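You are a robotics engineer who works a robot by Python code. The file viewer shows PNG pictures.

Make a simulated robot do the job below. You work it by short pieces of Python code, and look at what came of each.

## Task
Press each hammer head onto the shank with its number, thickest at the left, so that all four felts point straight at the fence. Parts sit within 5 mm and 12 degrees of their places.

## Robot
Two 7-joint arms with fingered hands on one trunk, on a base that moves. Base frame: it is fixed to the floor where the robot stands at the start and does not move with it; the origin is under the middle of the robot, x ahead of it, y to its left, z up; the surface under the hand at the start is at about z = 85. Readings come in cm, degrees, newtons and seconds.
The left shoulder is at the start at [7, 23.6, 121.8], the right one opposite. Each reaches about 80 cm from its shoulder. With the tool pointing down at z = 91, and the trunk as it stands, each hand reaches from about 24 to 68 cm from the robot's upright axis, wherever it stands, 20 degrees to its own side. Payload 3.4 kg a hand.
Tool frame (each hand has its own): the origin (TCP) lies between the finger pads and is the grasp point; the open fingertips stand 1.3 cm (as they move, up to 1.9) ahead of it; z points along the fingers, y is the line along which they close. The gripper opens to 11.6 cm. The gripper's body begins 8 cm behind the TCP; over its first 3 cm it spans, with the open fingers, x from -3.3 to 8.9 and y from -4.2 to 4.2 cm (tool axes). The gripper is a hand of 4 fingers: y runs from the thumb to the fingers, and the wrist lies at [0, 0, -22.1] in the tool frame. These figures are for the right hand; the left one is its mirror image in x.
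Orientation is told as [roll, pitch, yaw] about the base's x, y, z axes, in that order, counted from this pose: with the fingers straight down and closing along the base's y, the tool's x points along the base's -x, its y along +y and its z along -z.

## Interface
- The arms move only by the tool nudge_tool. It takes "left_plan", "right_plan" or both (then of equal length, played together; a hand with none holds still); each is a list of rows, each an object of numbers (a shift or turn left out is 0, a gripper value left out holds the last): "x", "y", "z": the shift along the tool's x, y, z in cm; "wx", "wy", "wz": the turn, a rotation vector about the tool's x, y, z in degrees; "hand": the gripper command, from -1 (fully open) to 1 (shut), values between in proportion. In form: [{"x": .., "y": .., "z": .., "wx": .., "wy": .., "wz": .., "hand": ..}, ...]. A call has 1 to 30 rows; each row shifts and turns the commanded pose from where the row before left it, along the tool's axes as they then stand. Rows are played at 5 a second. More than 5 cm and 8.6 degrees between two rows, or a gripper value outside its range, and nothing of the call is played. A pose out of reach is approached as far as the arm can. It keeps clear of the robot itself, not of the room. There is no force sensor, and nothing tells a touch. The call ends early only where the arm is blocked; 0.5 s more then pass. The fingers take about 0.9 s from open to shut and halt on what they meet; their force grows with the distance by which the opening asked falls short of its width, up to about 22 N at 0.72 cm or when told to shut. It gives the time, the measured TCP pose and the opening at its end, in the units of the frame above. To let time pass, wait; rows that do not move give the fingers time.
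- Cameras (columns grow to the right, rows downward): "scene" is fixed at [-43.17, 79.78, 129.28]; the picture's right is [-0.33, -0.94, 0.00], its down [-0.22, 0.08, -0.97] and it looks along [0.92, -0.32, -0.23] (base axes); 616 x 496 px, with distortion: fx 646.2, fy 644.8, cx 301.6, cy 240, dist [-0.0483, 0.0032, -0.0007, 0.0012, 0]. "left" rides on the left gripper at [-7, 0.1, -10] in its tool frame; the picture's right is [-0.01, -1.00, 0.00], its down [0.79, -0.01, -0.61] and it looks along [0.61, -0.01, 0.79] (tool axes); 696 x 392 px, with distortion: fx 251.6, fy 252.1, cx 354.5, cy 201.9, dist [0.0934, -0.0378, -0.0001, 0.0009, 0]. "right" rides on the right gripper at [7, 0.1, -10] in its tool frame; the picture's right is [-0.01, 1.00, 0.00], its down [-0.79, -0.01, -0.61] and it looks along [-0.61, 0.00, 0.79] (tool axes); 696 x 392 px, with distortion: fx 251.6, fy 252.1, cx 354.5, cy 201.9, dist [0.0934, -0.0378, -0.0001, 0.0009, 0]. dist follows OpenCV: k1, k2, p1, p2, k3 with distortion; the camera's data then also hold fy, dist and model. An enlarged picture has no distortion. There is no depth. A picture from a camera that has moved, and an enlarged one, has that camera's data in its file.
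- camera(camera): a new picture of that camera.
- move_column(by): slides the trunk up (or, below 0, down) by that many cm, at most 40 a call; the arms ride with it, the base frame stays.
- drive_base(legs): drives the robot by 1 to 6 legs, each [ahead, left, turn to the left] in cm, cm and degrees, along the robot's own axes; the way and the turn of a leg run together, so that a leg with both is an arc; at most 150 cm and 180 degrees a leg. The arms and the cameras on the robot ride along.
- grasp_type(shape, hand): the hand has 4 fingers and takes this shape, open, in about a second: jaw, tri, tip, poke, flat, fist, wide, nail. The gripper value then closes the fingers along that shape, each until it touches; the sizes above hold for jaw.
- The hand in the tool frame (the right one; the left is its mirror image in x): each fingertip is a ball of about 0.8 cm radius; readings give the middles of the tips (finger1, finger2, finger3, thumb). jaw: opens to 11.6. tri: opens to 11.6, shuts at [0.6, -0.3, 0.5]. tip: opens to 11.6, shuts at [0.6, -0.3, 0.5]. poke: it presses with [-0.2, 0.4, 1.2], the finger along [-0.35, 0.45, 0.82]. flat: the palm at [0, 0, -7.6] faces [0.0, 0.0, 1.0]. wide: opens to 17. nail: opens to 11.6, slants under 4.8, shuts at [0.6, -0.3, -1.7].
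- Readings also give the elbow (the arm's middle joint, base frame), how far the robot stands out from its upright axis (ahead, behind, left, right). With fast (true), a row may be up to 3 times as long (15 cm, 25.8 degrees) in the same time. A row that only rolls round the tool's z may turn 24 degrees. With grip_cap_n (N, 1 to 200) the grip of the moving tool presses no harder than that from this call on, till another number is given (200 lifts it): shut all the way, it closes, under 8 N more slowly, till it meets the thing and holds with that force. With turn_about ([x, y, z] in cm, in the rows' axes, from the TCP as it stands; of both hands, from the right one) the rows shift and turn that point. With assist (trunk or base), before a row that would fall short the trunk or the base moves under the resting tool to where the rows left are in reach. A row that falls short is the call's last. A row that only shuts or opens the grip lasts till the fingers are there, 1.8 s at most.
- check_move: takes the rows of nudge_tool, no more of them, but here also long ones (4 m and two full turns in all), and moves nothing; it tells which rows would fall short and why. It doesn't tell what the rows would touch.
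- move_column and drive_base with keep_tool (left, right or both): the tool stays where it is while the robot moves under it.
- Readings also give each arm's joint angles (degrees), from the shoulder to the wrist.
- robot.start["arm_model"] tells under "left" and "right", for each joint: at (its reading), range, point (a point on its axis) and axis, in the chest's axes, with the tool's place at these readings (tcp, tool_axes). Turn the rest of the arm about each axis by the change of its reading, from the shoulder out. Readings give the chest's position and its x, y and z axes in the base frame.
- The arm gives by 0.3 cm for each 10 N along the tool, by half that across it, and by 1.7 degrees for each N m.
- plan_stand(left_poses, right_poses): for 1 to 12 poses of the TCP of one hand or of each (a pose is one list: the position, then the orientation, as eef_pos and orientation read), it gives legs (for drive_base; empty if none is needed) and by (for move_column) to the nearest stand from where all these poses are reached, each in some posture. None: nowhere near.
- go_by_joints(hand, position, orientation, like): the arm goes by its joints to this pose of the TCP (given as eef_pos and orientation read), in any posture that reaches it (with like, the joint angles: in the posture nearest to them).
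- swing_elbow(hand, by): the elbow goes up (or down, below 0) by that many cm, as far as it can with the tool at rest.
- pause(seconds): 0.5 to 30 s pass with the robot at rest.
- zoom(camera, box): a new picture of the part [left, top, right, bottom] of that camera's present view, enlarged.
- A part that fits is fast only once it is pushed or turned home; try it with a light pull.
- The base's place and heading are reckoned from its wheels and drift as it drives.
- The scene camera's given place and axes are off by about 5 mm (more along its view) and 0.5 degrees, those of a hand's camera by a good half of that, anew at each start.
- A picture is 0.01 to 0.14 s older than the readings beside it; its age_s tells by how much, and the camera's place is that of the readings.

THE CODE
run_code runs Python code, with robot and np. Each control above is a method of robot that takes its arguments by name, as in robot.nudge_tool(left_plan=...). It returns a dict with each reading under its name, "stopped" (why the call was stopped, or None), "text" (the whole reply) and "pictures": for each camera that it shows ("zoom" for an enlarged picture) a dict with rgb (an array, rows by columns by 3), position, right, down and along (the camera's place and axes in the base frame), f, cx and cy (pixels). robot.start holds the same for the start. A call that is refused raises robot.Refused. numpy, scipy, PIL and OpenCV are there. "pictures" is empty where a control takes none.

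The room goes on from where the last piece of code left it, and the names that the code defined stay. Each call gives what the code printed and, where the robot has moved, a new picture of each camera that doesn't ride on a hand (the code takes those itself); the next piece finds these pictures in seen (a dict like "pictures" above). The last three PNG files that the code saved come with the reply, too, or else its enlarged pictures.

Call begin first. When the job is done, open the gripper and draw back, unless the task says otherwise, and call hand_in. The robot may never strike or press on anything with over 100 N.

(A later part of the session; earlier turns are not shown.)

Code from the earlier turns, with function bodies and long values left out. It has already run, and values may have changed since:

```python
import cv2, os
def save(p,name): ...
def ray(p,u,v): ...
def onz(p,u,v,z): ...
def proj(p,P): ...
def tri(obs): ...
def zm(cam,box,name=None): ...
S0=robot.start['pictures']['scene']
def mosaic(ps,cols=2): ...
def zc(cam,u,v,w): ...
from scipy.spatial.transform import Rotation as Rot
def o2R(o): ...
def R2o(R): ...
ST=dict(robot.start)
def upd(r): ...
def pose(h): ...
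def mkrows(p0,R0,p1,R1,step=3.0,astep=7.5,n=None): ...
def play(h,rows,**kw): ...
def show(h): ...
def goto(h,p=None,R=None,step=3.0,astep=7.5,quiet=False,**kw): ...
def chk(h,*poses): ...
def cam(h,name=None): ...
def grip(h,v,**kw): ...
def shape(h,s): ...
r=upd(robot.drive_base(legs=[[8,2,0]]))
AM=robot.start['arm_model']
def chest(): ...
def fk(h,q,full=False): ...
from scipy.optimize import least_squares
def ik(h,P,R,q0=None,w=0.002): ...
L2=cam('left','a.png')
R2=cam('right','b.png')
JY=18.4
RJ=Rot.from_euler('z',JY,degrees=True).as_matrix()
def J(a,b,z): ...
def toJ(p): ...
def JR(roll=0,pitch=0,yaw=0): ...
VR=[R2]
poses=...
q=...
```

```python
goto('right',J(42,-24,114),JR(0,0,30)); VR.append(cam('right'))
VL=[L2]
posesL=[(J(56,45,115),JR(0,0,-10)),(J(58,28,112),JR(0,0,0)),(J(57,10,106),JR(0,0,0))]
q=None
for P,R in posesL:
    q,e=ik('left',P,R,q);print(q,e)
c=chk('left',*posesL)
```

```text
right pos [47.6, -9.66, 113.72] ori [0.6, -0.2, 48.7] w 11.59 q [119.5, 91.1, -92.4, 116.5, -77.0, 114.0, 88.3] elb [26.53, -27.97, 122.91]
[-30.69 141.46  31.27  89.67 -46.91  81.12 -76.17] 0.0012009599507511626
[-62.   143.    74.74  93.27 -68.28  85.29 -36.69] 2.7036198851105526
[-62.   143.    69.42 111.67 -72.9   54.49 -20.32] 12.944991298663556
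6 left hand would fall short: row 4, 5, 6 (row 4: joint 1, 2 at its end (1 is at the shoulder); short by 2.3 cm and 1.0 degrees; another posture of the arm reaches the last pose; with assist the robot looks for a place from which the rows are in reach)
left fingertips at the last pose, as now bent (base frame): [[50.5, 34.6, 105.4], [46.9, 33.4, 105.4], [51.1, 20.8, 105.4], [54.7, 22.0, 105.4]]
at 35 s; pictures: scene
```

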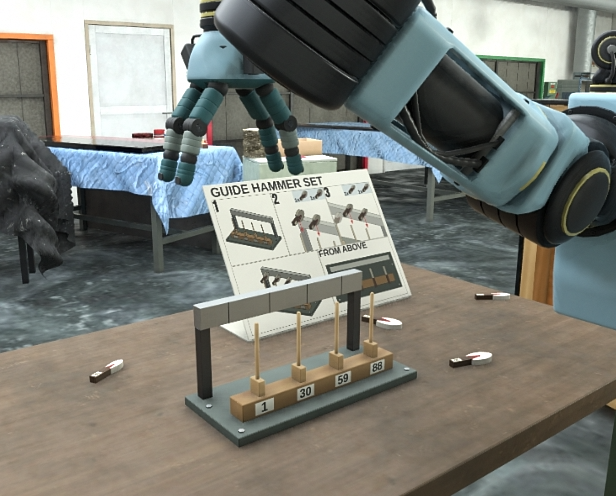

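```python
rng=np.random.default_rng(0)
def margin(h,q):
    r=np.array(AM[h]['range']);return np.minimum(q-r[:,0],r[:,1]-q)
def iks(h,P,R,n=25):
    r=np.array(AM[h]['range']);out=[]
    for i in range(n):
        q,e=ik(h,P,R,rng.uniform(r[:,0]+10,r[:,1]-10))
        if e<0.05:
            el=toJ(fk(h,q,True)[2][3]);out.append((margin(h,q).min(),q,el))
    out.sort(key=lambda t:-t[0]);return out
def RB(yaw,tilt,roll=0):
    # yaw about vertical (jig frame), then tilt about the tool's own y
    return JR(roll,0,0)@np.eye(3) if False else RJ@Rot.from_euler('x',roll,degrees=True).as_matrix()@o2R([0,0,yaw])@Rot.from_euler('y',tilt,degrees=True).as_matrix()
for name,P,R in [('ins',J(49,45,99.5),RB(180,20)),('ho',J(42,14,112),RB(0,20))]:
    print(name,toJ(R[:,2]))
    for m,q,el in iks('left',P,R)[:10]: print(round(m),q.round(0),el.round(0))
```

```text
ins [ 0.34 -0.   -0.94]
10 [ 106.   83. -110.  134. -107.   73.  143.] [ 20.  66. 123.]
10 [ 131.   81. -136.  134. -106.   70.  144.] [ 20.  66. 124.]
10 [ 53.  83. -55. 134.  70. -79. -39.] [ 20.  66. 120.]
10 [ 15.  68. -13. 134.  62. -93. -45.] [ 20.  65. 112.]
10 [  12.   58.   -7.  134. -124.  101.  130.] [ 20.  63. 108.]
10 [ 12.  60.  -8. 134.  58. -99. -49.] [ 20.  63. 109.]
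10 [ -40.  101.   34.  134. -105.   68.  145.] [ 20.  66. 126.]
10 [  17.   70.  -15.  134. -117.   91.  136.] [ 19.  65. 113.]
5 [  10.   45.   -1.  134.   48. -110.  -58.] [ 20.  59. 103.]
4 [-17. 143.  -1. 134. -85.  28. 149.] [ 23.  56. 142.]
ho [-0.34  0.   -0.94]
21 [113.  13. -96.  89. -48.  94. -14.] [ 39.  43. 132.]
8 [ 95.  12. -77.  89. -64. 107.  -5.] [ 41.  42. 125.]
6 [ 137.    4. -123.   89.  158.  -81.  147.] [ 34.  39. 141.]
5 [110.  13. -93.  89. 129. -96. 167.] [ 40.  43. 131.]
5 [ 91.  10. -72.  90. -68. 110.  -4.] [ 41.  42. 123.]
4 [ 91.  10. -72.  90. -68. 111.  -4.] [ 41.  42. 123.]
4 [ 91.  10. -72.  90. -68. 111.  -4.] [ 41.  42. 123.]
4 [109.  13. -92.  89. 128. -97. 168.] [ 40.  43. 131.]
4 [109.  13. -92.  89. 128. -97. 168.] [ 40.  43. 131.]
4 [109.  13. -92.  89. 128. -97. 168.] [ 40.  43. 131.]
at 35 s; pictures: none, as the robot has not moved
```

```python
P=J(50,36,120);R=JR(0,0,0)
q,e=ik('left',P,R,[113,40,-96,100,-60,100,-30]);print(q,e)
q0=np.array(ST['left_joint angles'])
for t in np.linspace(0,1,6):
    p,r_,pts=fk('left',q0+(q-q0)*t,True);print(toJ(p),toJ(pts[3]),toJ(r_[:,2]))
r=upd(robot.go_by_joints(hand='left',position=list(map(float,P)),orientation=list(map(float,R2o(R))),like=list(map(float,q))))
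show('left');VL.append(cam('left','a.png'))
```

```text
[121.64  48.42 -92.88 100.31 -64.94 106.27 -35.18] 0.0001294909208200048
[ 40.21  53.48 121.54] [ 13.29  64.09 134.05] [ 0.  0. -1.]
[ 41.07  54.38 118.86] [ 13.23  66.34 127.51] [ 0.05 -0.24 -0.97]
[ 43.85  50.91 116.79] [ 17.27  66.72 122.81] [ 0.03 -0.4  -0.92]
[ 46.83  44.88 116.67] [ 23.43  65.26 122.04] [-0.04 -0.42 -0.91]
[ 48.73  39.02 117.93] [ 28.91  62.23 125.66] [-0.07 -0.28 -0.96]
[ 50.  36. 120.] [ 31.29  58.03 132.47] [-0. -0. -1.]
left pos [36.08, 49.83, 120.04] ori [-0.1, 0.0, 18.4] w 11.6 q [119.4, 48.5, -89.4, 100.9, -65.7, 107.8, -33.8] elb [11.74, 65.06, 132.04]
at 38 s; pictures: scene, a.png
```

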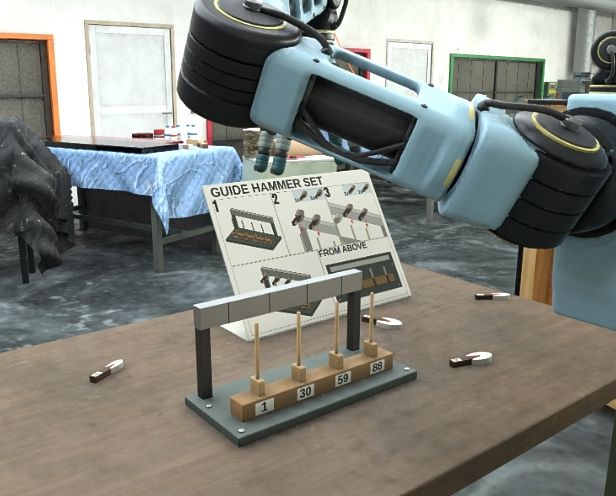

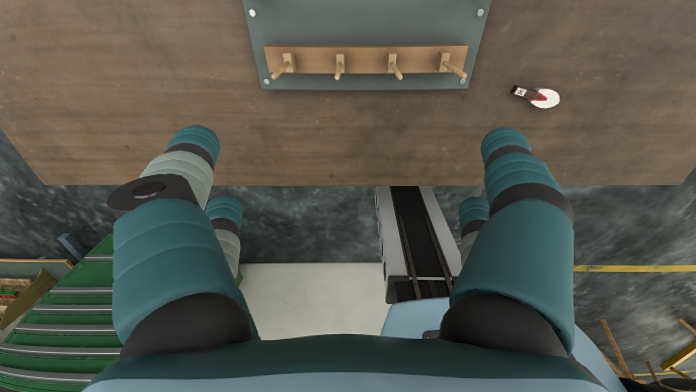

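```python
posesL=[(J(56,28,110),JR(0,-10,0)),(J(58,9,103),JR(0,0,0))]
c=robot.check_move(left_plan=mkrows(*pose('left'),*posesL[0],15,30)+mkrows(*posesL[0],J(58,9,108),JR(),15,30));print(c['text'])
goto('left',*posesL[0]);VL.append(cam('left'))
goto('left',J(58,8,108),JR(0,0,0));goto('left',J(58,7,100));VL.append(cam('left','a.png'))
u,v=proj(VL[-1],[40.6,20.5,85.3])[0]
zh30=zc('left',u,v,116);save(zh30,'b.png')
```

```text
every row is in reach
left fingertips at the last pose, as now bent (base frame): [[51.9, 33.8, 107.4], [48.3, 32.6, 107.4], [52.5, 20.1, 107.4], [56.1, 21.3, 107.4]]
left pos [44.44, 44.3, 109.84] ori [0.2, -9.9, 18.3] w 11.6 q [109.9, 37.2, -96.1, 101.7, -82.3, 88.5, -26.3] elb [17.17, 62.96, 129.45]
left pos [52.26, 25.93, 108.02] ori [0.0, 0.0, 18.5] w 11.6 q [103.2, -7.6, -93.6, 53.2, -76.4, 93.4, -29.3] elb [27.49, 44.06, 127.72]
left pos [53.1, 24.9, 100.07] ori [0.0, -0.1, 18.6] w 11.6 q [95.4, -10.2, -98.1, 51.1, -80.3, 86.1, -29.4] elb [28.5, 43.3, 123.59]
at 43 s; pictures: scene, a.png, b.png
```

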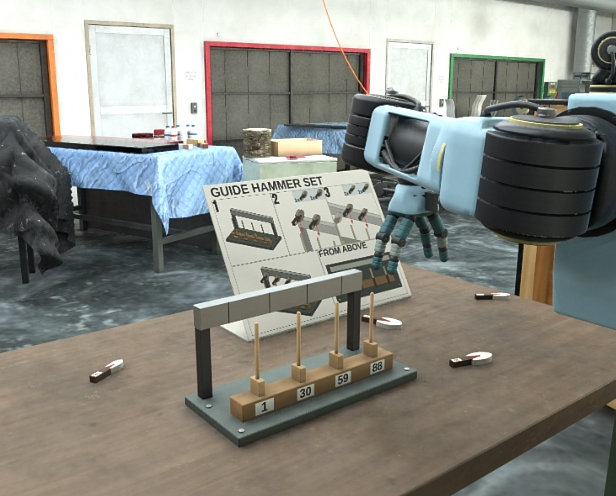

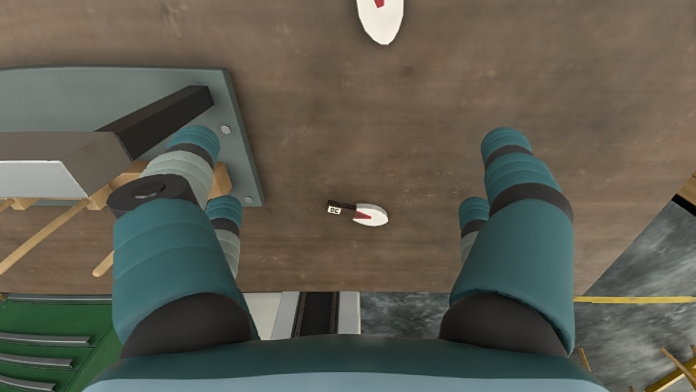

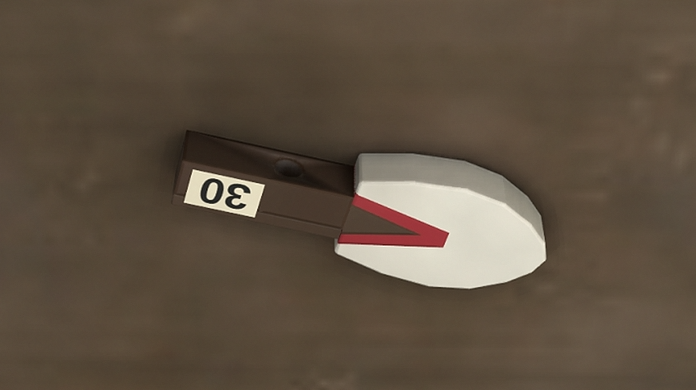

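```python
goto('left',J(57,9,110)); VL.append(cam('left'))
goto('left',J(52,20,112),JR(0,0,60)); VL.append(cam('left'))
goto('left',J(52,30,112),JR(0,0,120)); VL.append(cam('left'))
goto('left',J(52,34,110),JR(0,10,175)); VL.append(cam('left'))
save(mosaic(VL[-4:]),'a.png')
```

```text
left pos [51.29, 26.38, 110.04] ori [0.0, -0.3, 18.6] w 11.6 q [105.1, -4.7, -91.9, 57.7, -75.8, 95.0, -27.3] elb [27.21, 45.7, 128.57]
left pos [42.83, 35.68, 111.95] ori [-0.1, 0.2, 78.3] w 11.6 q [112.8, 23.0, -95.2, 93.1, -68.9, 92.5, 39.3] elb [21.31, 57.36, 131.82]
left pos [39.96, 44.89, 112.12] ori [-0.1, -0.2, 138.3] w 11.6 q [119.1, 39.2, -102.9, 101.8, -67.3, 91.6, 90.1] elb [15.43, 63.0, 132.37]
left pos [38.65, 48.62, 109.97] ori [0.3, 9.8, -166.7] w 11.6 q [124.1, 51.5, -109.8, 115.6, -76.1, 82.2, 145.5] elb [9.84, 65.9, 131.58]
at 51 s; pictures: scene, a.png
```

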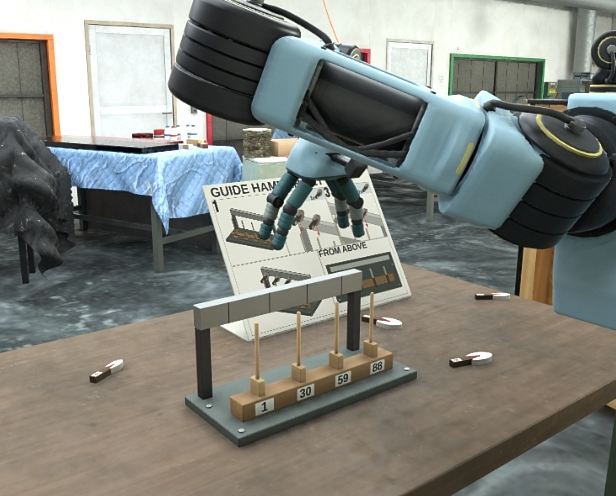

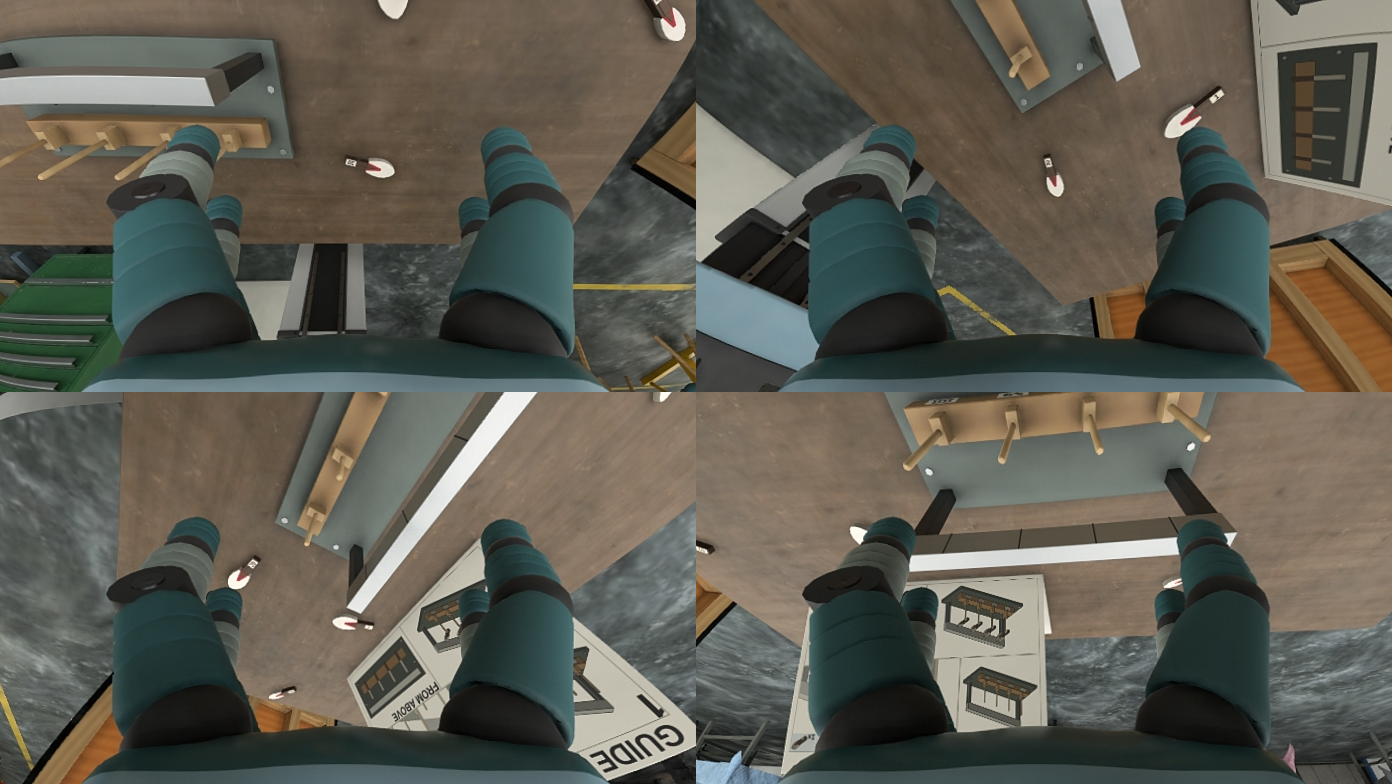

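```python
from scipy import ndimage as ndi
V=VR+VL
def camR(p):
    M=np.array([p['right'],p['down'],p['along']]).T
    U,_,Vt=np.linalg.svd(M);return U@Vt
def projf(p,P,pos=None,R=None):
    R=camR(p) if R is None else R; pos=p['position'] if pos is None else pos
    c=(np.atleast_2d(P)-pos)@R
    x=c[:,0]/c[:,2];y=c[:,1]/c[:,2];r2=x*x+y*y
    d=p.get('dist',None)
    if d is not None:
        k=1+d[0]*r2+d[1]*r2*r2
        x,y=x*k+2*d[2]*x*y+d[3]*(r2+2*x*x),y*k+d[2]*(r2+2*y*y)+2*d[3]*x*y
    uv=np.c_[p['f']*x+p['cx'],(p.get('fy') or p['f'])*y+p['cy']]
    return uv,(c[:,2]>1)&(r2<2.6)
S=8
aa,bb=np.meshgrid(np.arange(26,96,1/S),np.arange(-30,80,1/S),indexing='ij')
def ortho(p,z0=84.7):
    P=np.c_[aa.ravel(),bb.ravel(),np.full(aa.size,z0)]@RJ.T
    uv,ok=projf(p,P)
    mx=uv[:,0].reshape(aa.shape).astype('f');my=uv[:,1].reshape(aa.shape).astype('f')
    im=cv2.remap(p['rgb'],mx,my,cv2.INTER_CUBIC).astype('f')
    ok=ok.reshape(aa.shape)&(mx>2)&(mx<693)&(my>2)&(my<389)
    r_,g_,b_=im[...,0],im[...,1],im[...,2]
    tab=(r_>g_+4)&(r_>b_+8)&(r_<1.55*b_+5)&(r_>65)&(r_<175)&ok
    tab=ndi.binary_erosion(ndi.binary_closing(tab,iterations=1),iterations=3)
    g=im.mean(2);hp=cv2.GaussianBlur(g,(0,0),1.0)-cv2.GaussianBlur(g,(0,0),5)
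    res=np.minimum(np.hypot(np.gradient(mx,axis=0),np.gradient(my,axis=0)),np.hypot(np.gradient(mx,axis=1),np.gradient(my,axis=1)))
    return hp,tab,res
O=[ortho(p) for p in V]
tracks=[];hw=20;sr=14
for i in range(hw+sr+1,aa.shape[0]-hw-sr-1,28):
  for j in range(hw+sr+1,aa.shape[1]-hw-sr-1,28):
    vs=[k for k,o in enumerate(O) if o[1][i-hw-8:i+hw+9,j-hw-8:j+hw+9].all() and o[2][i,j]>0.4]
    if len(vs)<3: continue
    ref=max(vs,key=lambda k:O[k][2][i,j]);T=O[ref][0][i-hw:i+hw+1,j-hw:j+hw+1]
    tr=[(ref,projf(V[ref],J(aa[i,j],bb[i,j],84.7))[0][0])]
    for k in vs:
        if k==ref: continue
        m=cv2.matchTemplate(O[k][0][i-hw-sr:i+hw+sr+1,j-hw-sr:j+hw+sr+1],T,cv2.TM_CCOEFF_NORMED)
        y,x=np.unravel_index(m.argmax(),m.shape)
        if m.max()<0.62 or min(x,y)<1 or max(x,y)>2*sr-1: continue
        dy=(m[y-1,x]-m[y+1,x])/(2*(m[y-1,x]-2*m[y,x]+m[y+1,x]));dx=(m[y,x-1]-m[y,x+1])/(2*(m[y,x-1]-2*m[y,x]+m[y,x+1]))
        tr.append((k,projf(V[k],J(aa[i,j]+(y+dy-sr)/S,bb[i,j]+(x+dx-sr)/S,84.7))[0][0]))
    if len(tr)>=3: tracks.append((J(aa[i,j],bb[i,j],84.7),tr))
print(len(tracks),np.bincount([k for _,t in tracks for k,_ in t],minlength=len(V)))
save(np.clip(128+12*np.vstack([O[3][0]*O[3][1],O[10][0]*O[10][1]]),0,255).astype('uint8'),'a.png')
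```

```text
105 [22 30 19 41 17 43 53 33 53 37 20 37 56 27 21]
at 51 s; pictures: a.png
```

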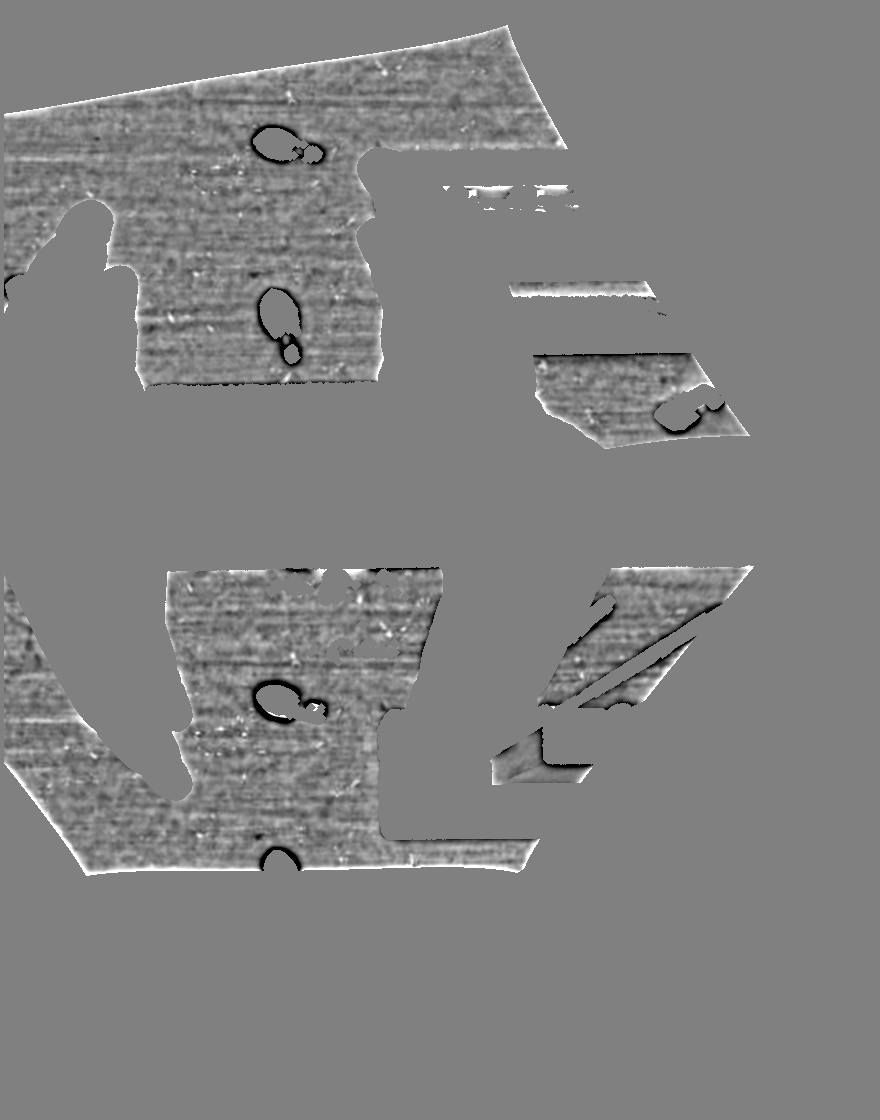

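```python
nV=len(V);nT=len(tracks)
obs=[[ (ti,uv) for ti,(P,t) in enumerate(tracks) for k,uv in t if k==vi] for vi in range(nV)]
oi=[np.array([o[0] for o in ob]) for ob in obs];ou=[np.array([o[1] for o in ob]) for ob in obs]
def corr(p,m,e=np.zeros(6)):
    R=camR(p)
    return p['position']+R@m[:3]+e[:3], Rot.from_rotvec(np.radians(e[3:])).as_matrix()@R@Rot.from_rotvec(np.radians(m[3:])).as_matrix()
def res(x):
    M={'right':x[:6],'left':x[6:12]};z0=x[12];E=x[13:13+6*nV].reshape(nV,6);X=np.c_[x[13+6*nV:].reshape(nT,2),np.full(nT,z0)]
    out=[]
    for k,p in enumerate(V):
        pos,R=corr(p,M[p['hand']],E[k]);d=(projf(p,X[oi[k]],pos,R)[0]-ou[k]).ravel()/0.25
        out.append(np.sign(d)*np.sqrt(2*np.log1p(d*d/2)))
    out.append((E/np.array([.07,.07,.07,.15,.15,.15])).ravel());out.append(x[:12]/0.35)
    return np.concatenate(out)
x0=np.r_[np.zeros(12),84.7,np.zeros(6*nV),np.array([t[0][:2] for t in tracks]).ravel()]
s=least_squares(res,x0,max_nfev=60)
x=s.x;cov=np.linalg.inv(s.jac.T@s.jac);sd=np.sqrt(np.diag(cov))
print(x[:6],sd[:6]);print(x[6:12],sd[6:12]);print('z',x[12],sd[12]);print(x[13:13+6*nV].reshape(nV,6));print(np.sqrt(np.mean(s.fun[:-6*nV-12]**2)))
```

```text
[ 0.23  0.07 -0.13 -0.1   0.25  0.38] [0.05 0.08 0.13 0.07 0.07 0.08]
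[ 0.24  0.16  0.09 -0.12 -0.09  0.04] [0.04 0.09 0.12 0.07 0.07 0.08]
z 84.91623951898644 0.13814879025250004
[[-0.03 -0.   -0.03 -0.05 -0.02  0.01]
 [-0.06  0.04  0.02 -0.06  0.07 -0.07]
 [-0.01  0.07  0.07  0.11 -0.07 -0.03]
 [ 0.07 -0.03 -0.04 -0.02  0.02  0.08]
 [-0.09  0.02  0.04  0.06  0.03  0.1 ]
 [ 0.03  0.   -0.02 -0.02  0.03 -0.06]
 [ 0.05 -0.04 -0.04  0.09  0.08 -0.04]
 [-0.01  0.02  0.01  0.08  0.07  0.02]
 [ 0.   -0.02  0.04  0.1   0.12 -0.02]
 [ 0.06 -0.03 -0.07  0.05 -0.02  0.01]
 [ 0.03  0.04  0.02  0.01  0.03 -0.09]
 [-0.06 -0.03 -0.04 -0.13  0.05  0.09]
 [ 0.03 -0.    0.06  0.03 -0.15 -0.02]
 [-0.   -0.03 -0.01  0.05  0.06 -0.05]
 [-0.   -0.02 -0.01  0.03  0.05  0.06]]
0.23940497997001514
at 51 s; pictures: none, as the robot has not moved
```

```python
MOUNT={'right':x[:6].copy(),'left':x[6:12].copy()};ZT=84.92
BAE=x[13:13+6*nV].reshape(nV,6).copy()
NOM={}
for h,p in (('right',VR[1]),('left',VL[1])): NOM[h]=None
def fix(p,h,full=None):
    # apply the mount correction; 'full' gives the un-zoomed camera axes
    q=dict(p);R=camR(p);Rf=R if full is None else full
    m=MOUNT[h];W=Rf@Rot.from_rotvec(np.radians(m[3:])).as_matrix()@Rf.T
    q['position']=p['position']+Rf@m[:3];R2_=W@R
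    q['right'],q['down'],q['along']=R2_[:,0],R2_[:,1],R2_[:,2]
    q['tool']=p.get('tool',pose(h));q['hand']=h;q['raw']=p
    return q
pz=robot.zoom(camera='left',box=[100,50,300,162])['pictures']['zoom'];pf=robot.camera(camera='left')['pictures']['left']
print({k:v for k,v in pz.items() if k!='rgb'});print({k:v for k,v in pf.items() if k!='rgb'})
def cam(h,name=None):
    p=robot.camera(camera=h)['pictures'][h]
    if h!='scene': p=fix(p,h);p['tips']=np.array(ST[h+'_fingertips'])
    if name: save(p,name)
    return p
def zm(c,box,name=None):
    p=robot.zoom(camera=c,box=[int(b) for b in box])['pictures']['zoom']
    if c!='scene': p=fix(p,c);p['tips']=np.array(ST[c+'_fingertips'])
    if name: save(p,name)
    return p
def zp(c,P,w=116):
    u,v=proj(cam(c),P)[0];return zc(c,u,v,w)
def tipsW(h):
    p,R=pose(h);return p+np.array(ST[h+'_fingertips'])@R.T
def drawball(im,p,C,r=0.8,col=(255,255,0)):
    d=C-p['position'];L=np.linalg.norm(d);d/=L
    a=np.cross(d,[0.3,0.5,0.8]);a/=np.linalg.norm(a);b=np.cross(d,a)
    t=np.linspace(0,2*np.pi,24,endpoint=False);rr=r*np.sqrt(1-(r/L)**2)
    for uv in proj(p,C-d*r*r/L+rr*(np.outer(np.cos(t),a)+np.outer(np.sin(t),b))):
        cv2.circle(im,tuple(int(round(c)) for c in uv),1,col,-1)
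ims=[]
for h in('left','right'):
    grip(h,0.6);upd(robot.pause(seconds=0.5));print(ST[h+'_fingertips'],ST[h+'_width'])
    p=zc(h,352,180,240);im=p['rgb'].copy()
    for C in tipsW(h): drawball(im,p,C)
    ims.append(im)
save(mosaic(ims),'a.png')
```

```text
{'position': array([ 30.16,  46.75, 118.75]), 'right': array([-0.24,  0.97, -0.01]), 'down': array([0.66, 0.17, 0.73]), 'along': array([ 0.71,  0.17, -0.68]), 'f': 896.3, 'cx': 873.2, 'cy': 524.1, 'age_s': 0.046}
{'position': array([ 30.16,  46.75, 118.75]), 'right': array([-0.24,  0.97, -0.01]), 'down': array([0.66, 0.17, 0.73]), 'along': array([ 0.71,  0.17, -0.68]), 'f': 251.6, 'cx': 354.5, 'cy': 201.9, 'fy': 252.1, 'dist': array([ 0.09, -0.04, -0.  ,  0.  ,  0.  ]), 'model': 'radial', 'age_s': 0.046}
[[-1.86, 1.84, 0.55], [1.92, 1.9, 0.47], [1.82, -1.95, 0.53], [-1.97, -2.01, 0.54]] 2.26
[[1.92, 1.96, 0.46], [-1.91, 2.04, 0.46], [-1.88, -2.04, 0.54], [1.91, -1.89, 0.49]] 2.25
at 57 s; pictures: scene, a.png
```

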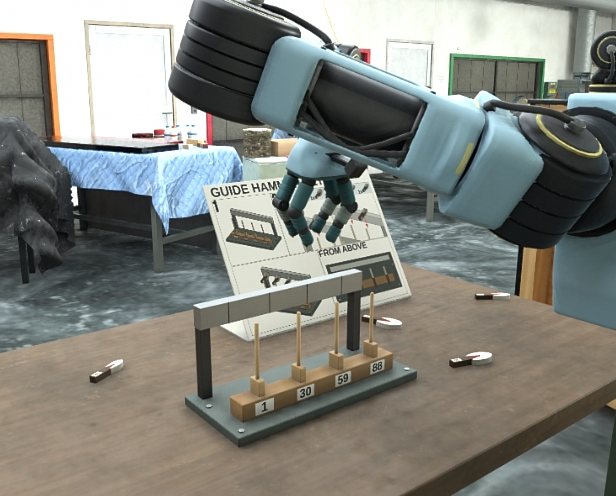

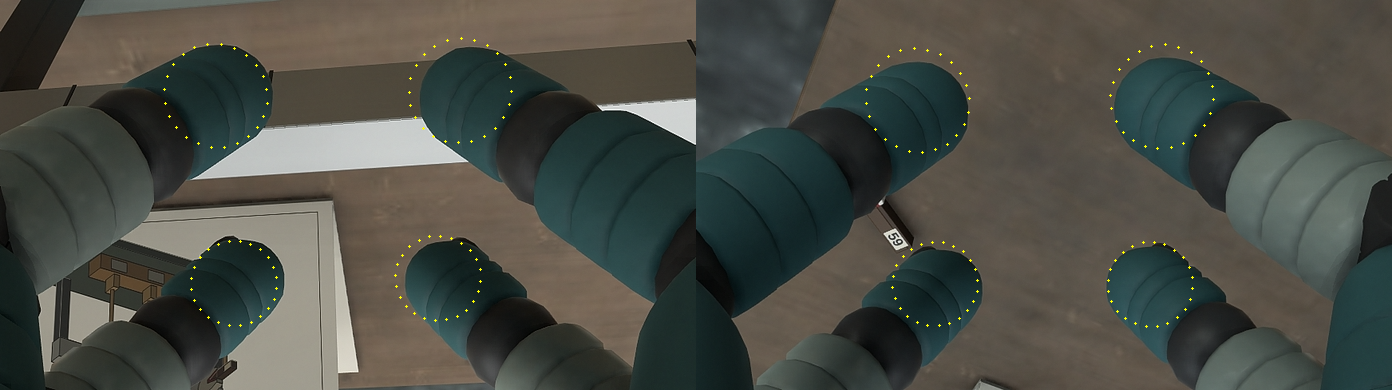

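```python
goto('left',J(46,42,116),JR(0,0,120),quiet=True)
grip('right',0.0)
goto('right',J(58,-6,102),JR(0,10,16))
h1a=zp('right',J(66.2,5.2,85.5),116)
goto('right',J(65,5,95),JR(0,0,16))
f1=cam('right')
h1b=zp('right',J(66.2,5.2,85.5),140)
save(mosaic([h1a,h1b],1),'a.png');save(f1,'b.png')
```

```text
right pos [56.93, 12.7, 101.77] ori [0.1, 10.0, 34.1] w 5.76 q [103.9, 39.2, -106.9, 82.2, -74.1, 92.5, 115.0] elb [42.03, -9.8, 126.66]
right pos [60.01, 25.09, 95.03] ori [-0.4, 0.0, 34.5] w 5.76 q [94.1, 18.8, -106.3, 64.1, -80.3, 78.4, 118.0] elb [43.1, -0.3, 123.1]
at 65 s; pictures: scene, a.png, b.png
```

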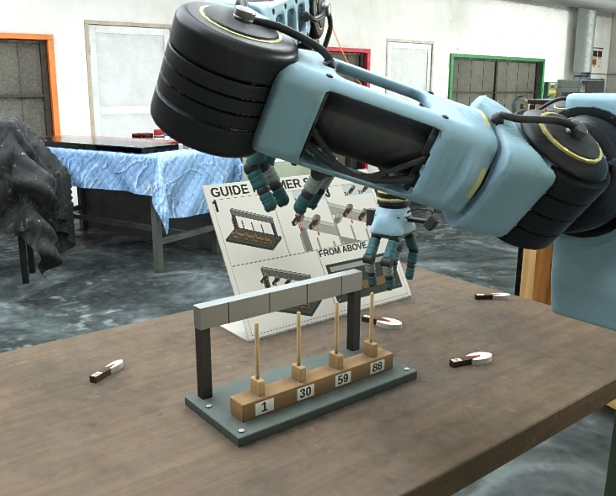

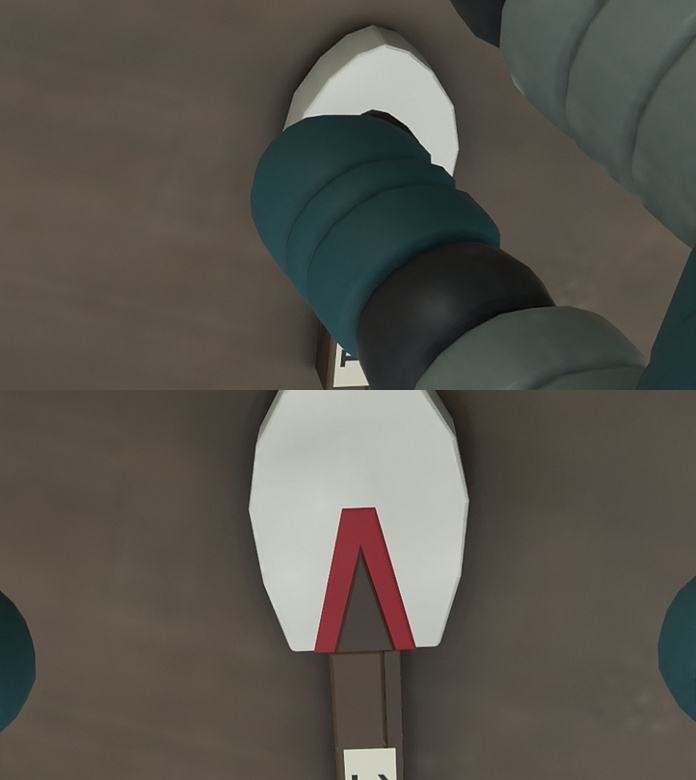

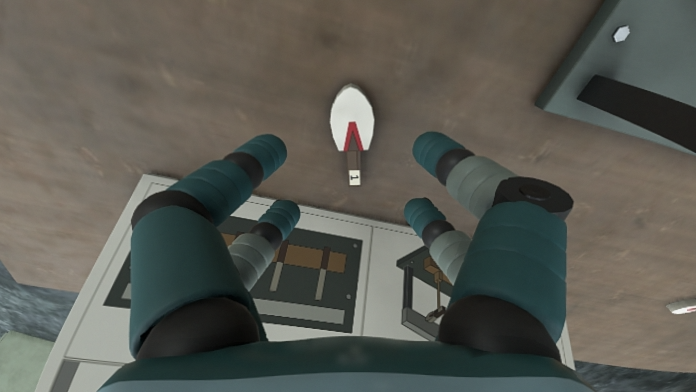

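```python
def rect(p,O,U,Vv,ur,vr,S=70,grid=True,gain=1.0):
    # picture of the plane O+u*U+v*V ; u to the right, v upward
    us=np.arange(ur[0],ur[1],1/S);vs=np.arange(vr[1],vr[0],-1/S)
    uu,vv=np.meshgrid(us,vs)
    P=np.array(O)+uu.reshape(-1,1)*np.array(U)+vv.reshape(-1,1)*np.array(Vv)
    uv,ok=projf(p,P);uv[~ok]=-10
    im=cv2.remap(p['rgb'],uv[:,0].reshape(uu.shape).astype('f'),uv[:,1].reshape(uu.shape).astype('f'),cv2.INTER_CUBIC)
    if gain!=1: im=(255*(im/255.)**(1/gain)).astype('uint8')
    if grid:
        ov=im.copy()
        for u in range(int(np.ceil(ur[0])),int(np.floor(ur[1]))+1):
            X=int(round((u-ur[0])*S));cv2.line(ov,(X,0),(X,im.shape[0]),(0,255,255) if u else (255,255,0),1)
        for v in range(int(np.ceil(vr[0])),int(np.floor(vr[1]))+1):
            Y=int(round((vr[1]-v)*S));cv2.line(ov,(0,Y),(im.shape[1],Y),(0,255,255) if v else (255,255,0),1)
        im=cv2.addWeighted(ov,0.4,im,0.6,0)
        for u in range(int(np.ceil(ur[0])),int(np.floor(ur[1]))+1): cv2.putText(im,str(u),(int((u-ur[0])*S)+2,12),0,0.4,(0,255,0),1)
        for v in range(int(np.ceil(vr[0])),int(np.floor(vr[1]))+1): cv2.putText(im,str(v),(2,int((vr[1]-v)*S)-2),0,0.4,(0,255,0),1)
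    return im
zh30f=fix(zh30,'left')
# head 30: thickness from the tail corner (top 184,163 ; bottom 187,131)
for t in (1.0,1.1,1.2): print(t,onz(zh30f,184,163,ZT+t),onz(zh30f,187,131,ZT), onz(zh30f,359,181,ZT+t),onz(zh30f,359,154,ZT))
h1c=zc('right',353,135,200)
TH=1.1
a_=onz(f1,355,186,ZT+TH);b_=onz(f1,350,88,ZT+TH);es=(b_-a_)/np.linalg.norm(b_-a_);eh=np.cross(es,[0,0,1])
im1=rect(h1c,a_,-es*-1,-eh,(-1,9),(-2.5,2.5),S=90,gain=1.3)
a3=onz(zh30f,178,183,ZT+TH);b3=onz(zh30f,545,259,ZT+TH);es3=(b3-a3)/np.linalg.norm(b3-a3);eh3=np.cross(es3,[0,0,1])
im2=rect(zh30f,a3,es3,-eh3,(-1,9),(-2.5,2.5),S=90,gain=1.3)
im3=rect(zh30f,a3-0.65*eh3,es3,[0,0,-1],(-1,9),(-1,2),S=90,gain=1.8)
save(np.vstack([im1,im2,im3]),'a.png')
```

```text
1.0 [40.52 23.83 85.92] [40.57 23.87 84.92] [41.24 20.32 85.92] [41.17 20.29 84.92]
1.1 [40.6  23.84 86.02] [40.57 23.87 84.92] [41.32 20.35 86.02] [41.17 20.29 84.92]
1.2 [40.68 23.85 86.12] [40.57 23.87 84.92] [41.4  20.38 86.12] [41.17 20.29 84.92]
at 65 s; pictures: a.png
```

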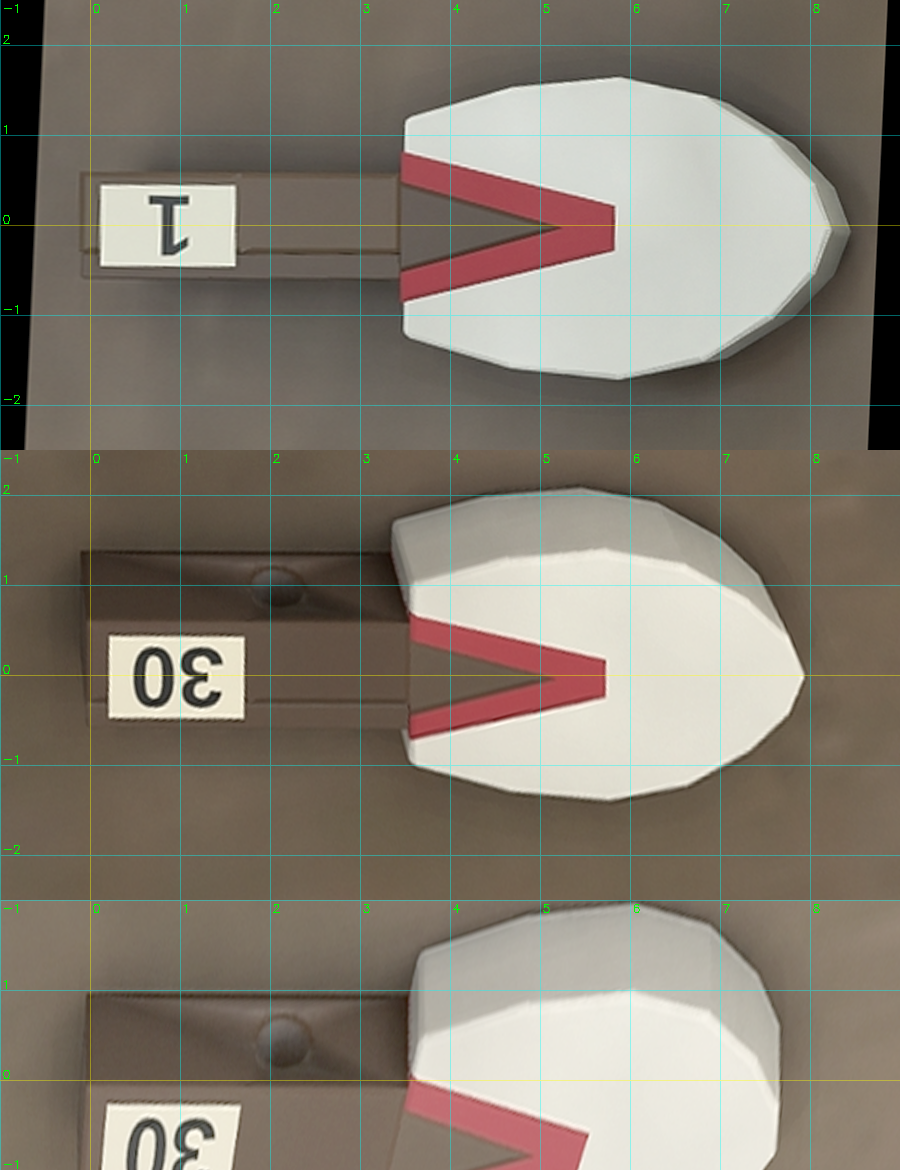

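```python
goto('left',J(44,46,106),o2R([0,0,158]))
ims=[]
def gv(w): return 1-2*w/11.6
for s_,w in [('jaw',3.3),('jaw',1.0),('nail',3.3),('nail',1.6)]:
    if ST['left_shape']!=s_: shape('left',s_)
    grip('left',gv(w));upd(robot.pause(seconds=0.5))
    T=tipsW('left');p=zp('scene',T.mean(0)+[0,0,1],85);ims.append(p);print(ST['left_fingertips'])
save(mosaic(ims),'a.png')
shape('left','jaw')
```

```text
left pos [27.17, 57.67, 105.84] ori [0.2, -0.3, 157.9] w 2.27 q [123.7, 79.3, -112.5, 127.1, -78.8, 95.0, 96.4] elb [-1.22, 69.39, 125.04]
[[-1.88, 2.34, 0.53], [1.93, 2.37, 0.47], [1.89, -2.38, 0.42], [-1.93, -2.45, 0.44]]
[[-1.9, 1.31, 0.49], [1.89, 1.32, 0.42], [1.93, -1.25, 0.4], [-1.93, -1.39, 0.59]]
[[-1.89, 2.47, -1.63], [1.87, 2.43, -1.71], [1.87, -2.49, -1.72], [-1.99, -2.41, -1.77]]
[[-1.92, 1.54, -1.73], [1.87, 1.58, -1.71], [1.95, -1.6, -1.7], [-1.9, -1.59, -1.69]]
at 76 s; pictures: scene, a.png
```

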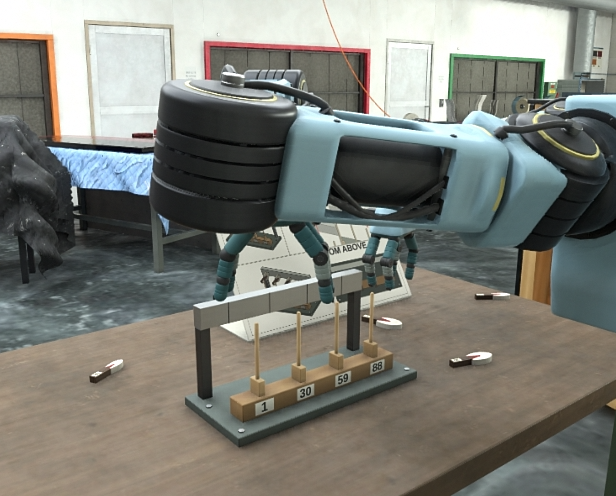

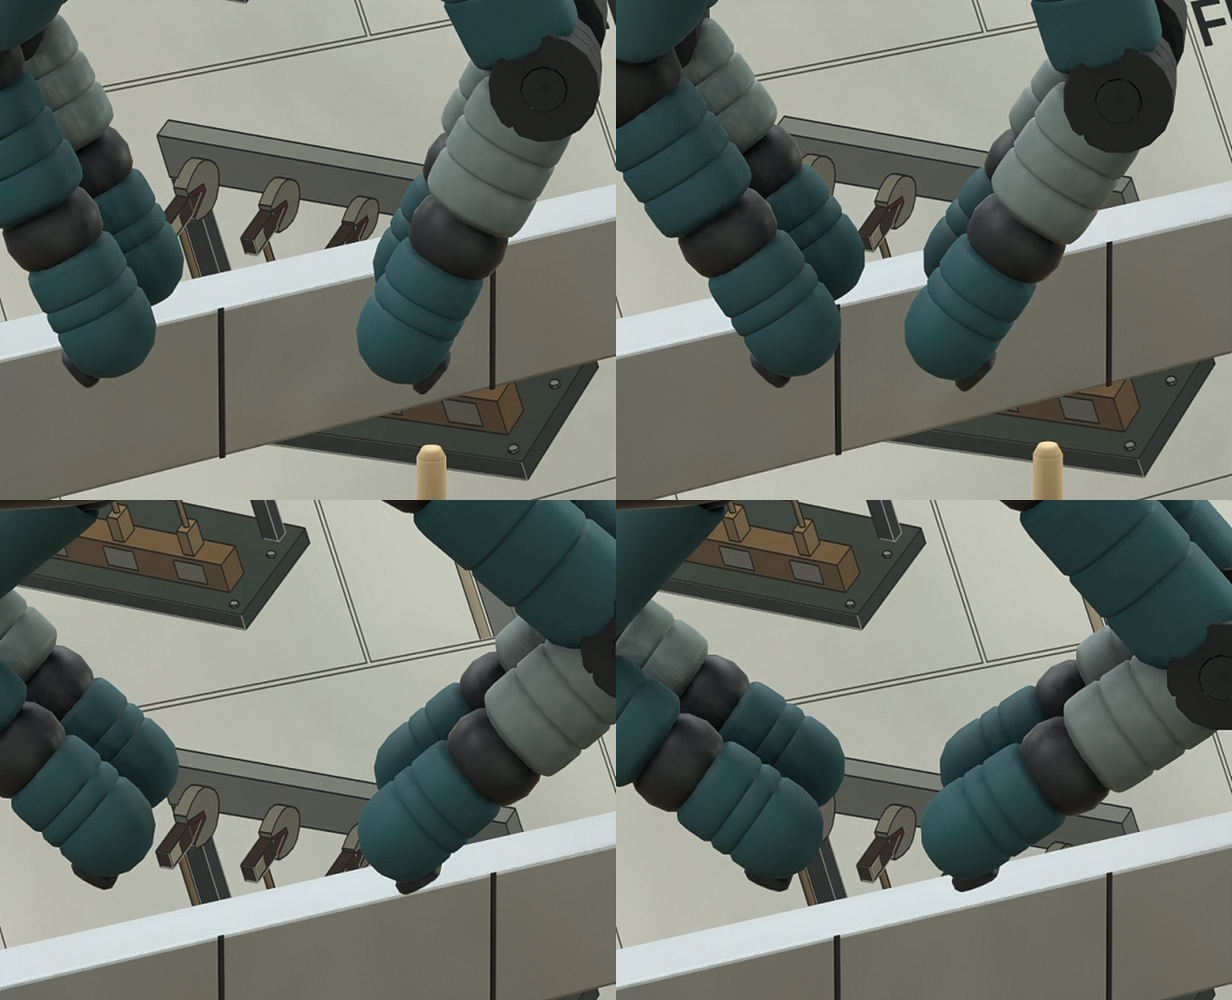

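```python
goto('left',J(46,42,118),JR(0,0,60),quiet=True)
TH=1.0
a_=onz(h1c,*proj(h1c,a_)[0],ZT+TH);b_=onz(h1c,*proj(h1c,b_)[0],ZT+TH);es=(b_-a_)/np.linalg.norm(b_-a_)
def RA(es,h='right',tilt=0):
    es=np.array([es[0],es[1],0]);es/=np.linalg.norm(es)
    x=es if h=='right' else -es
    z=np.array([0,0,-1.]);return np.c_[x,np.cross(z,x),z]@Rot.from_euler('y',tilt,degrees=True).as_matrix()
G=a_+5.85*es;Rp=RA(es);print(G,R2o(Rp))
grip('right',gv(4.6))
Pp=G+1.9*es;Pp[2]=88.0
goto('right',Pp,Rp,step=1.5);goto('right',Pp,Rp)
def topview(h,O,es,z=None,ur=(-2,11),vr=(-3.5,3.5),w=300,S=70):
    p=zp(h,np.array(O)+4.5*es,w);O=np.array(O,float)
    eh=np.cross(es,[0,0,1]);im=rect(p,O,es,-eh,ur,vr,S=S,gain=1.3)
    for T in tipsW(h):
        d=T-O;cv2.circle(im,(int((d@es-ur[0])*S),int((vr[1]+d@eh)*S)),int(0.8*S),(255,0,255),1)
    return p,im
p,im=topview('right',a_,es);save(im,'a.png')
save(zp('scene',G,100),'b.png');print(tipsW('right'))
```

```text
[59.96 25.16 85.92] [ 0.    0.   36.36]
right pos [58.29, 24.01, 88.02] ori [0.0, 0.0, 36.3] w 4.56 q [87.9, 20.7, -109.0, 67.6, -84.2, 71.0, 118.6] elb [43.12, -1.01, 119.75]
right pos [58.57, 24.19, 88.05] ori [0.0, 0.0, 36.3] w 4.56 q [87.9, 20.4, -108.9, 66.9, -84.0, 71.1, 118.1] elb [43.47, -0.85, 119.77]
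[[55.07 25.56 87.52]
 [58.26 27.81 87.5 ]
 [61.93 22.85 87.56]
 [58.8  20.6  87.67]]
at 83 s; pictures: scene, a.png, b.png
```

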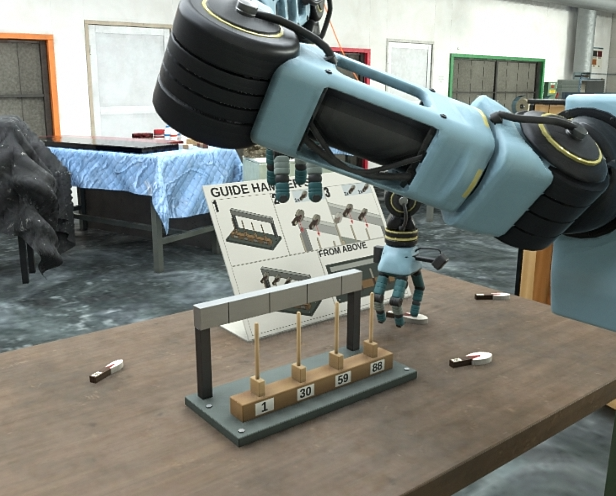

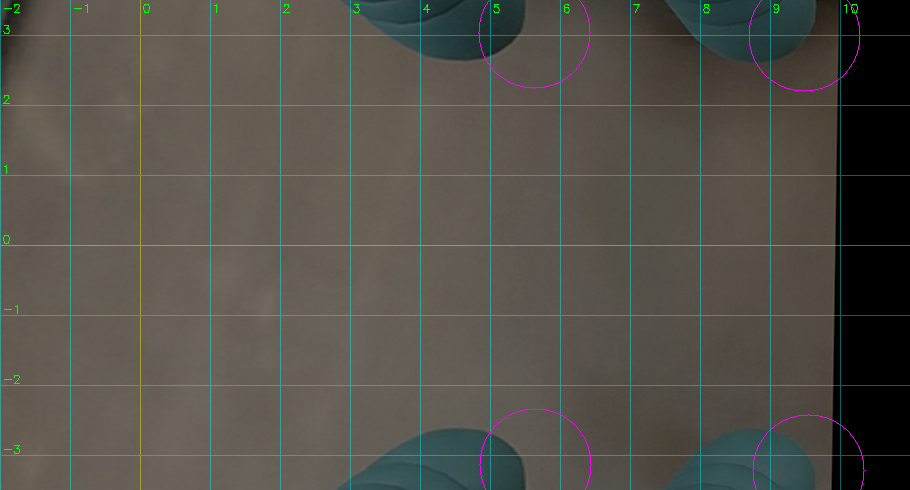

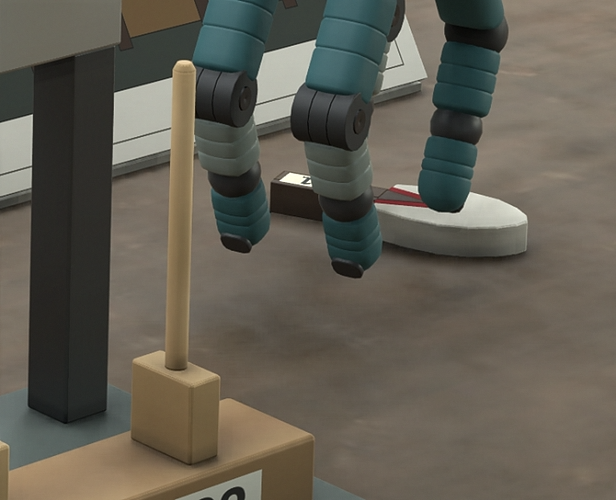

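```python
f=cam('right','a.png')
save(mosaic([zm('scene',[330,270,450,366]),cv2.resize(S0['rgb'][270:366,330:450],(616,493),interpolation=cv2.INTER_CUBIC)]),'b.png')
print(ST['chest position'],ST['clock'],ST['robot x, y, heading'])
```

```text
[2.11, 17.72, 121.69] 82.7 [1.8, 17.52, 18.6]
at 83 s; pictures: a.png, b.png
```

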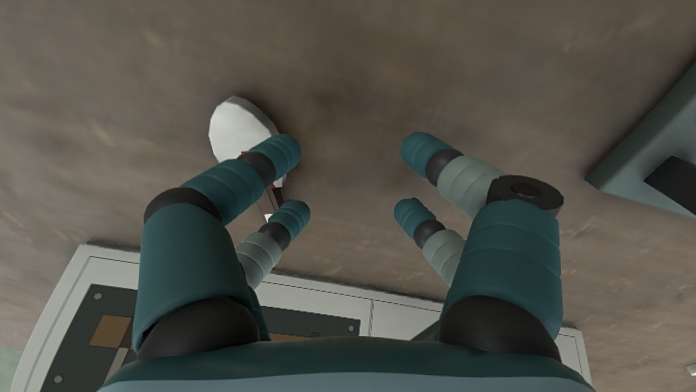

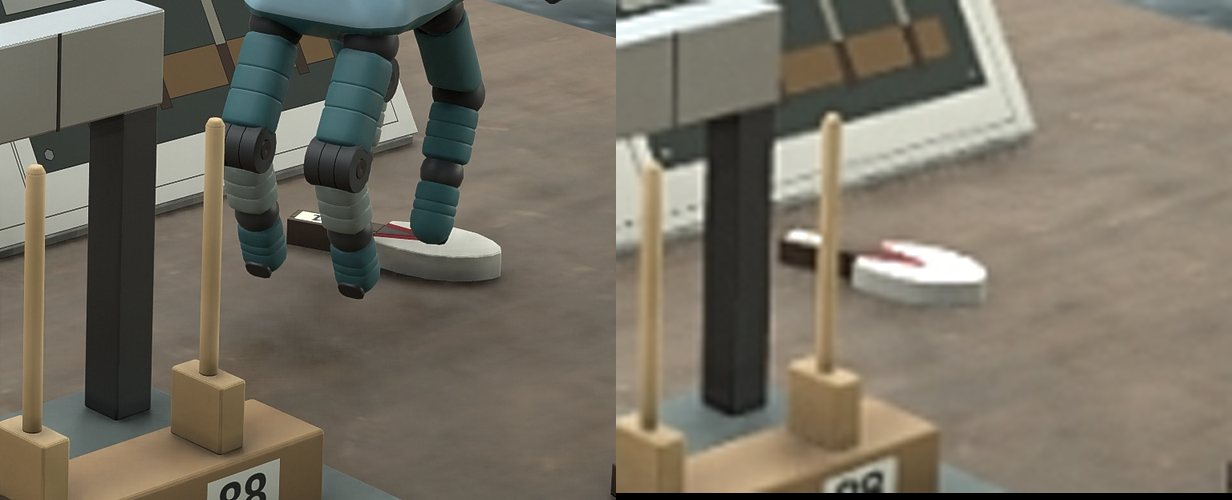

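```python
p0,R0_=pose('right')
goto('right',p0+[0,0,5],step=1.5)
goto('right',p0+[0,0,5]-5*np.cross(es,[0,0,1]),step=2)
f=cam('right','a.png')
def findhead(p,near=None,z=None):
    # returns tail-end origin and direction from the white felt and the red inlay, on the head's top face
    z=ZT+1.0 if z is None else z
    O=np.array(near,float);O[2]=z;S=40
    im=rect(p,O,[1,0,0],[0,1,0],(-9,9),(-9,9),S=S,grid=False).astype(int)
    red=(im[...,0]>im[...,1]+45)&(im[...,0]>im[...,2]+35)&(im[...,0]>1.7*im[...,1])
    lab,n=ndi.label(ndi.binary_closing(red,iterations=2));k=1+np.argmax(ndi.sum(red,lab,range(1,n+1)));m=lab==k
    yy,xx=np.nonzero(m);Pt=np.c_[xx/S-9,9-yy/S]
    c=Pt.mean(0);best=None
    # axis of mirror symmetry
    from scipy.spatial import cKDTree
    T=cKDTree(Pt)
    def cost(a):
        d=np.array([np.cos(a),np.sin(a)]);Q=Pt-c;Rf=2*np.outer(Q@d,d)-Q+c
        return np.mean(T.query(Rf)[0]**2)
    A=np.radians(np.arange(0,180,2));a=A[np.argmin([cost(a) for a in A])]
    A=a+np.radians(np.arange(-2,2.01,.2));cs=[cost(a) for a in A];pf=np.polyfit(A-a,cs,2);a=a-pf[1]/2/pf[0]
    d=np.array([np.cos(a),np.sin(a)]);n_=np.array([-d[1],d[0]]);u=(Pt-c)@d;v=abs((Pt-c)@n_)
    if v[u>0].mean()>v[u<0].mean(): d=-d;u=-u
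    base=c+d*np.percentile(u,0.7)
    e=np.r_[d,0];return O+np.r_[base,0]-3.6*e,e
p=zc('right',352,160,260)
O1,es=findhead(p,pose('right')[0]);print(O1,es)
p,im=topview('right',O1,es);save(im,'b.png')
```

```text
right pos [58.61, 24.12, 93.0] ori [0.0, 0.0, 36.3] w 4.56 q [92.6, 22.2, -107.5, 70.3, -82.0, 75.3, 119.0] elb [43.53, -1.89, 122.43]
right pos [61.46, 20.13, 93.09] ori [0.1, 0.0, 36.3] w 4.56 q [92.2, 26.7, -107.3, 67.9, -81.8, 75.7, 112.1] elb [43.4, -3.94, 122.4]
[65.4  23.16 85.92] [-0.75 -0.66  0.  ]
at 85 s; pictures: scene, a.png, b.png
```

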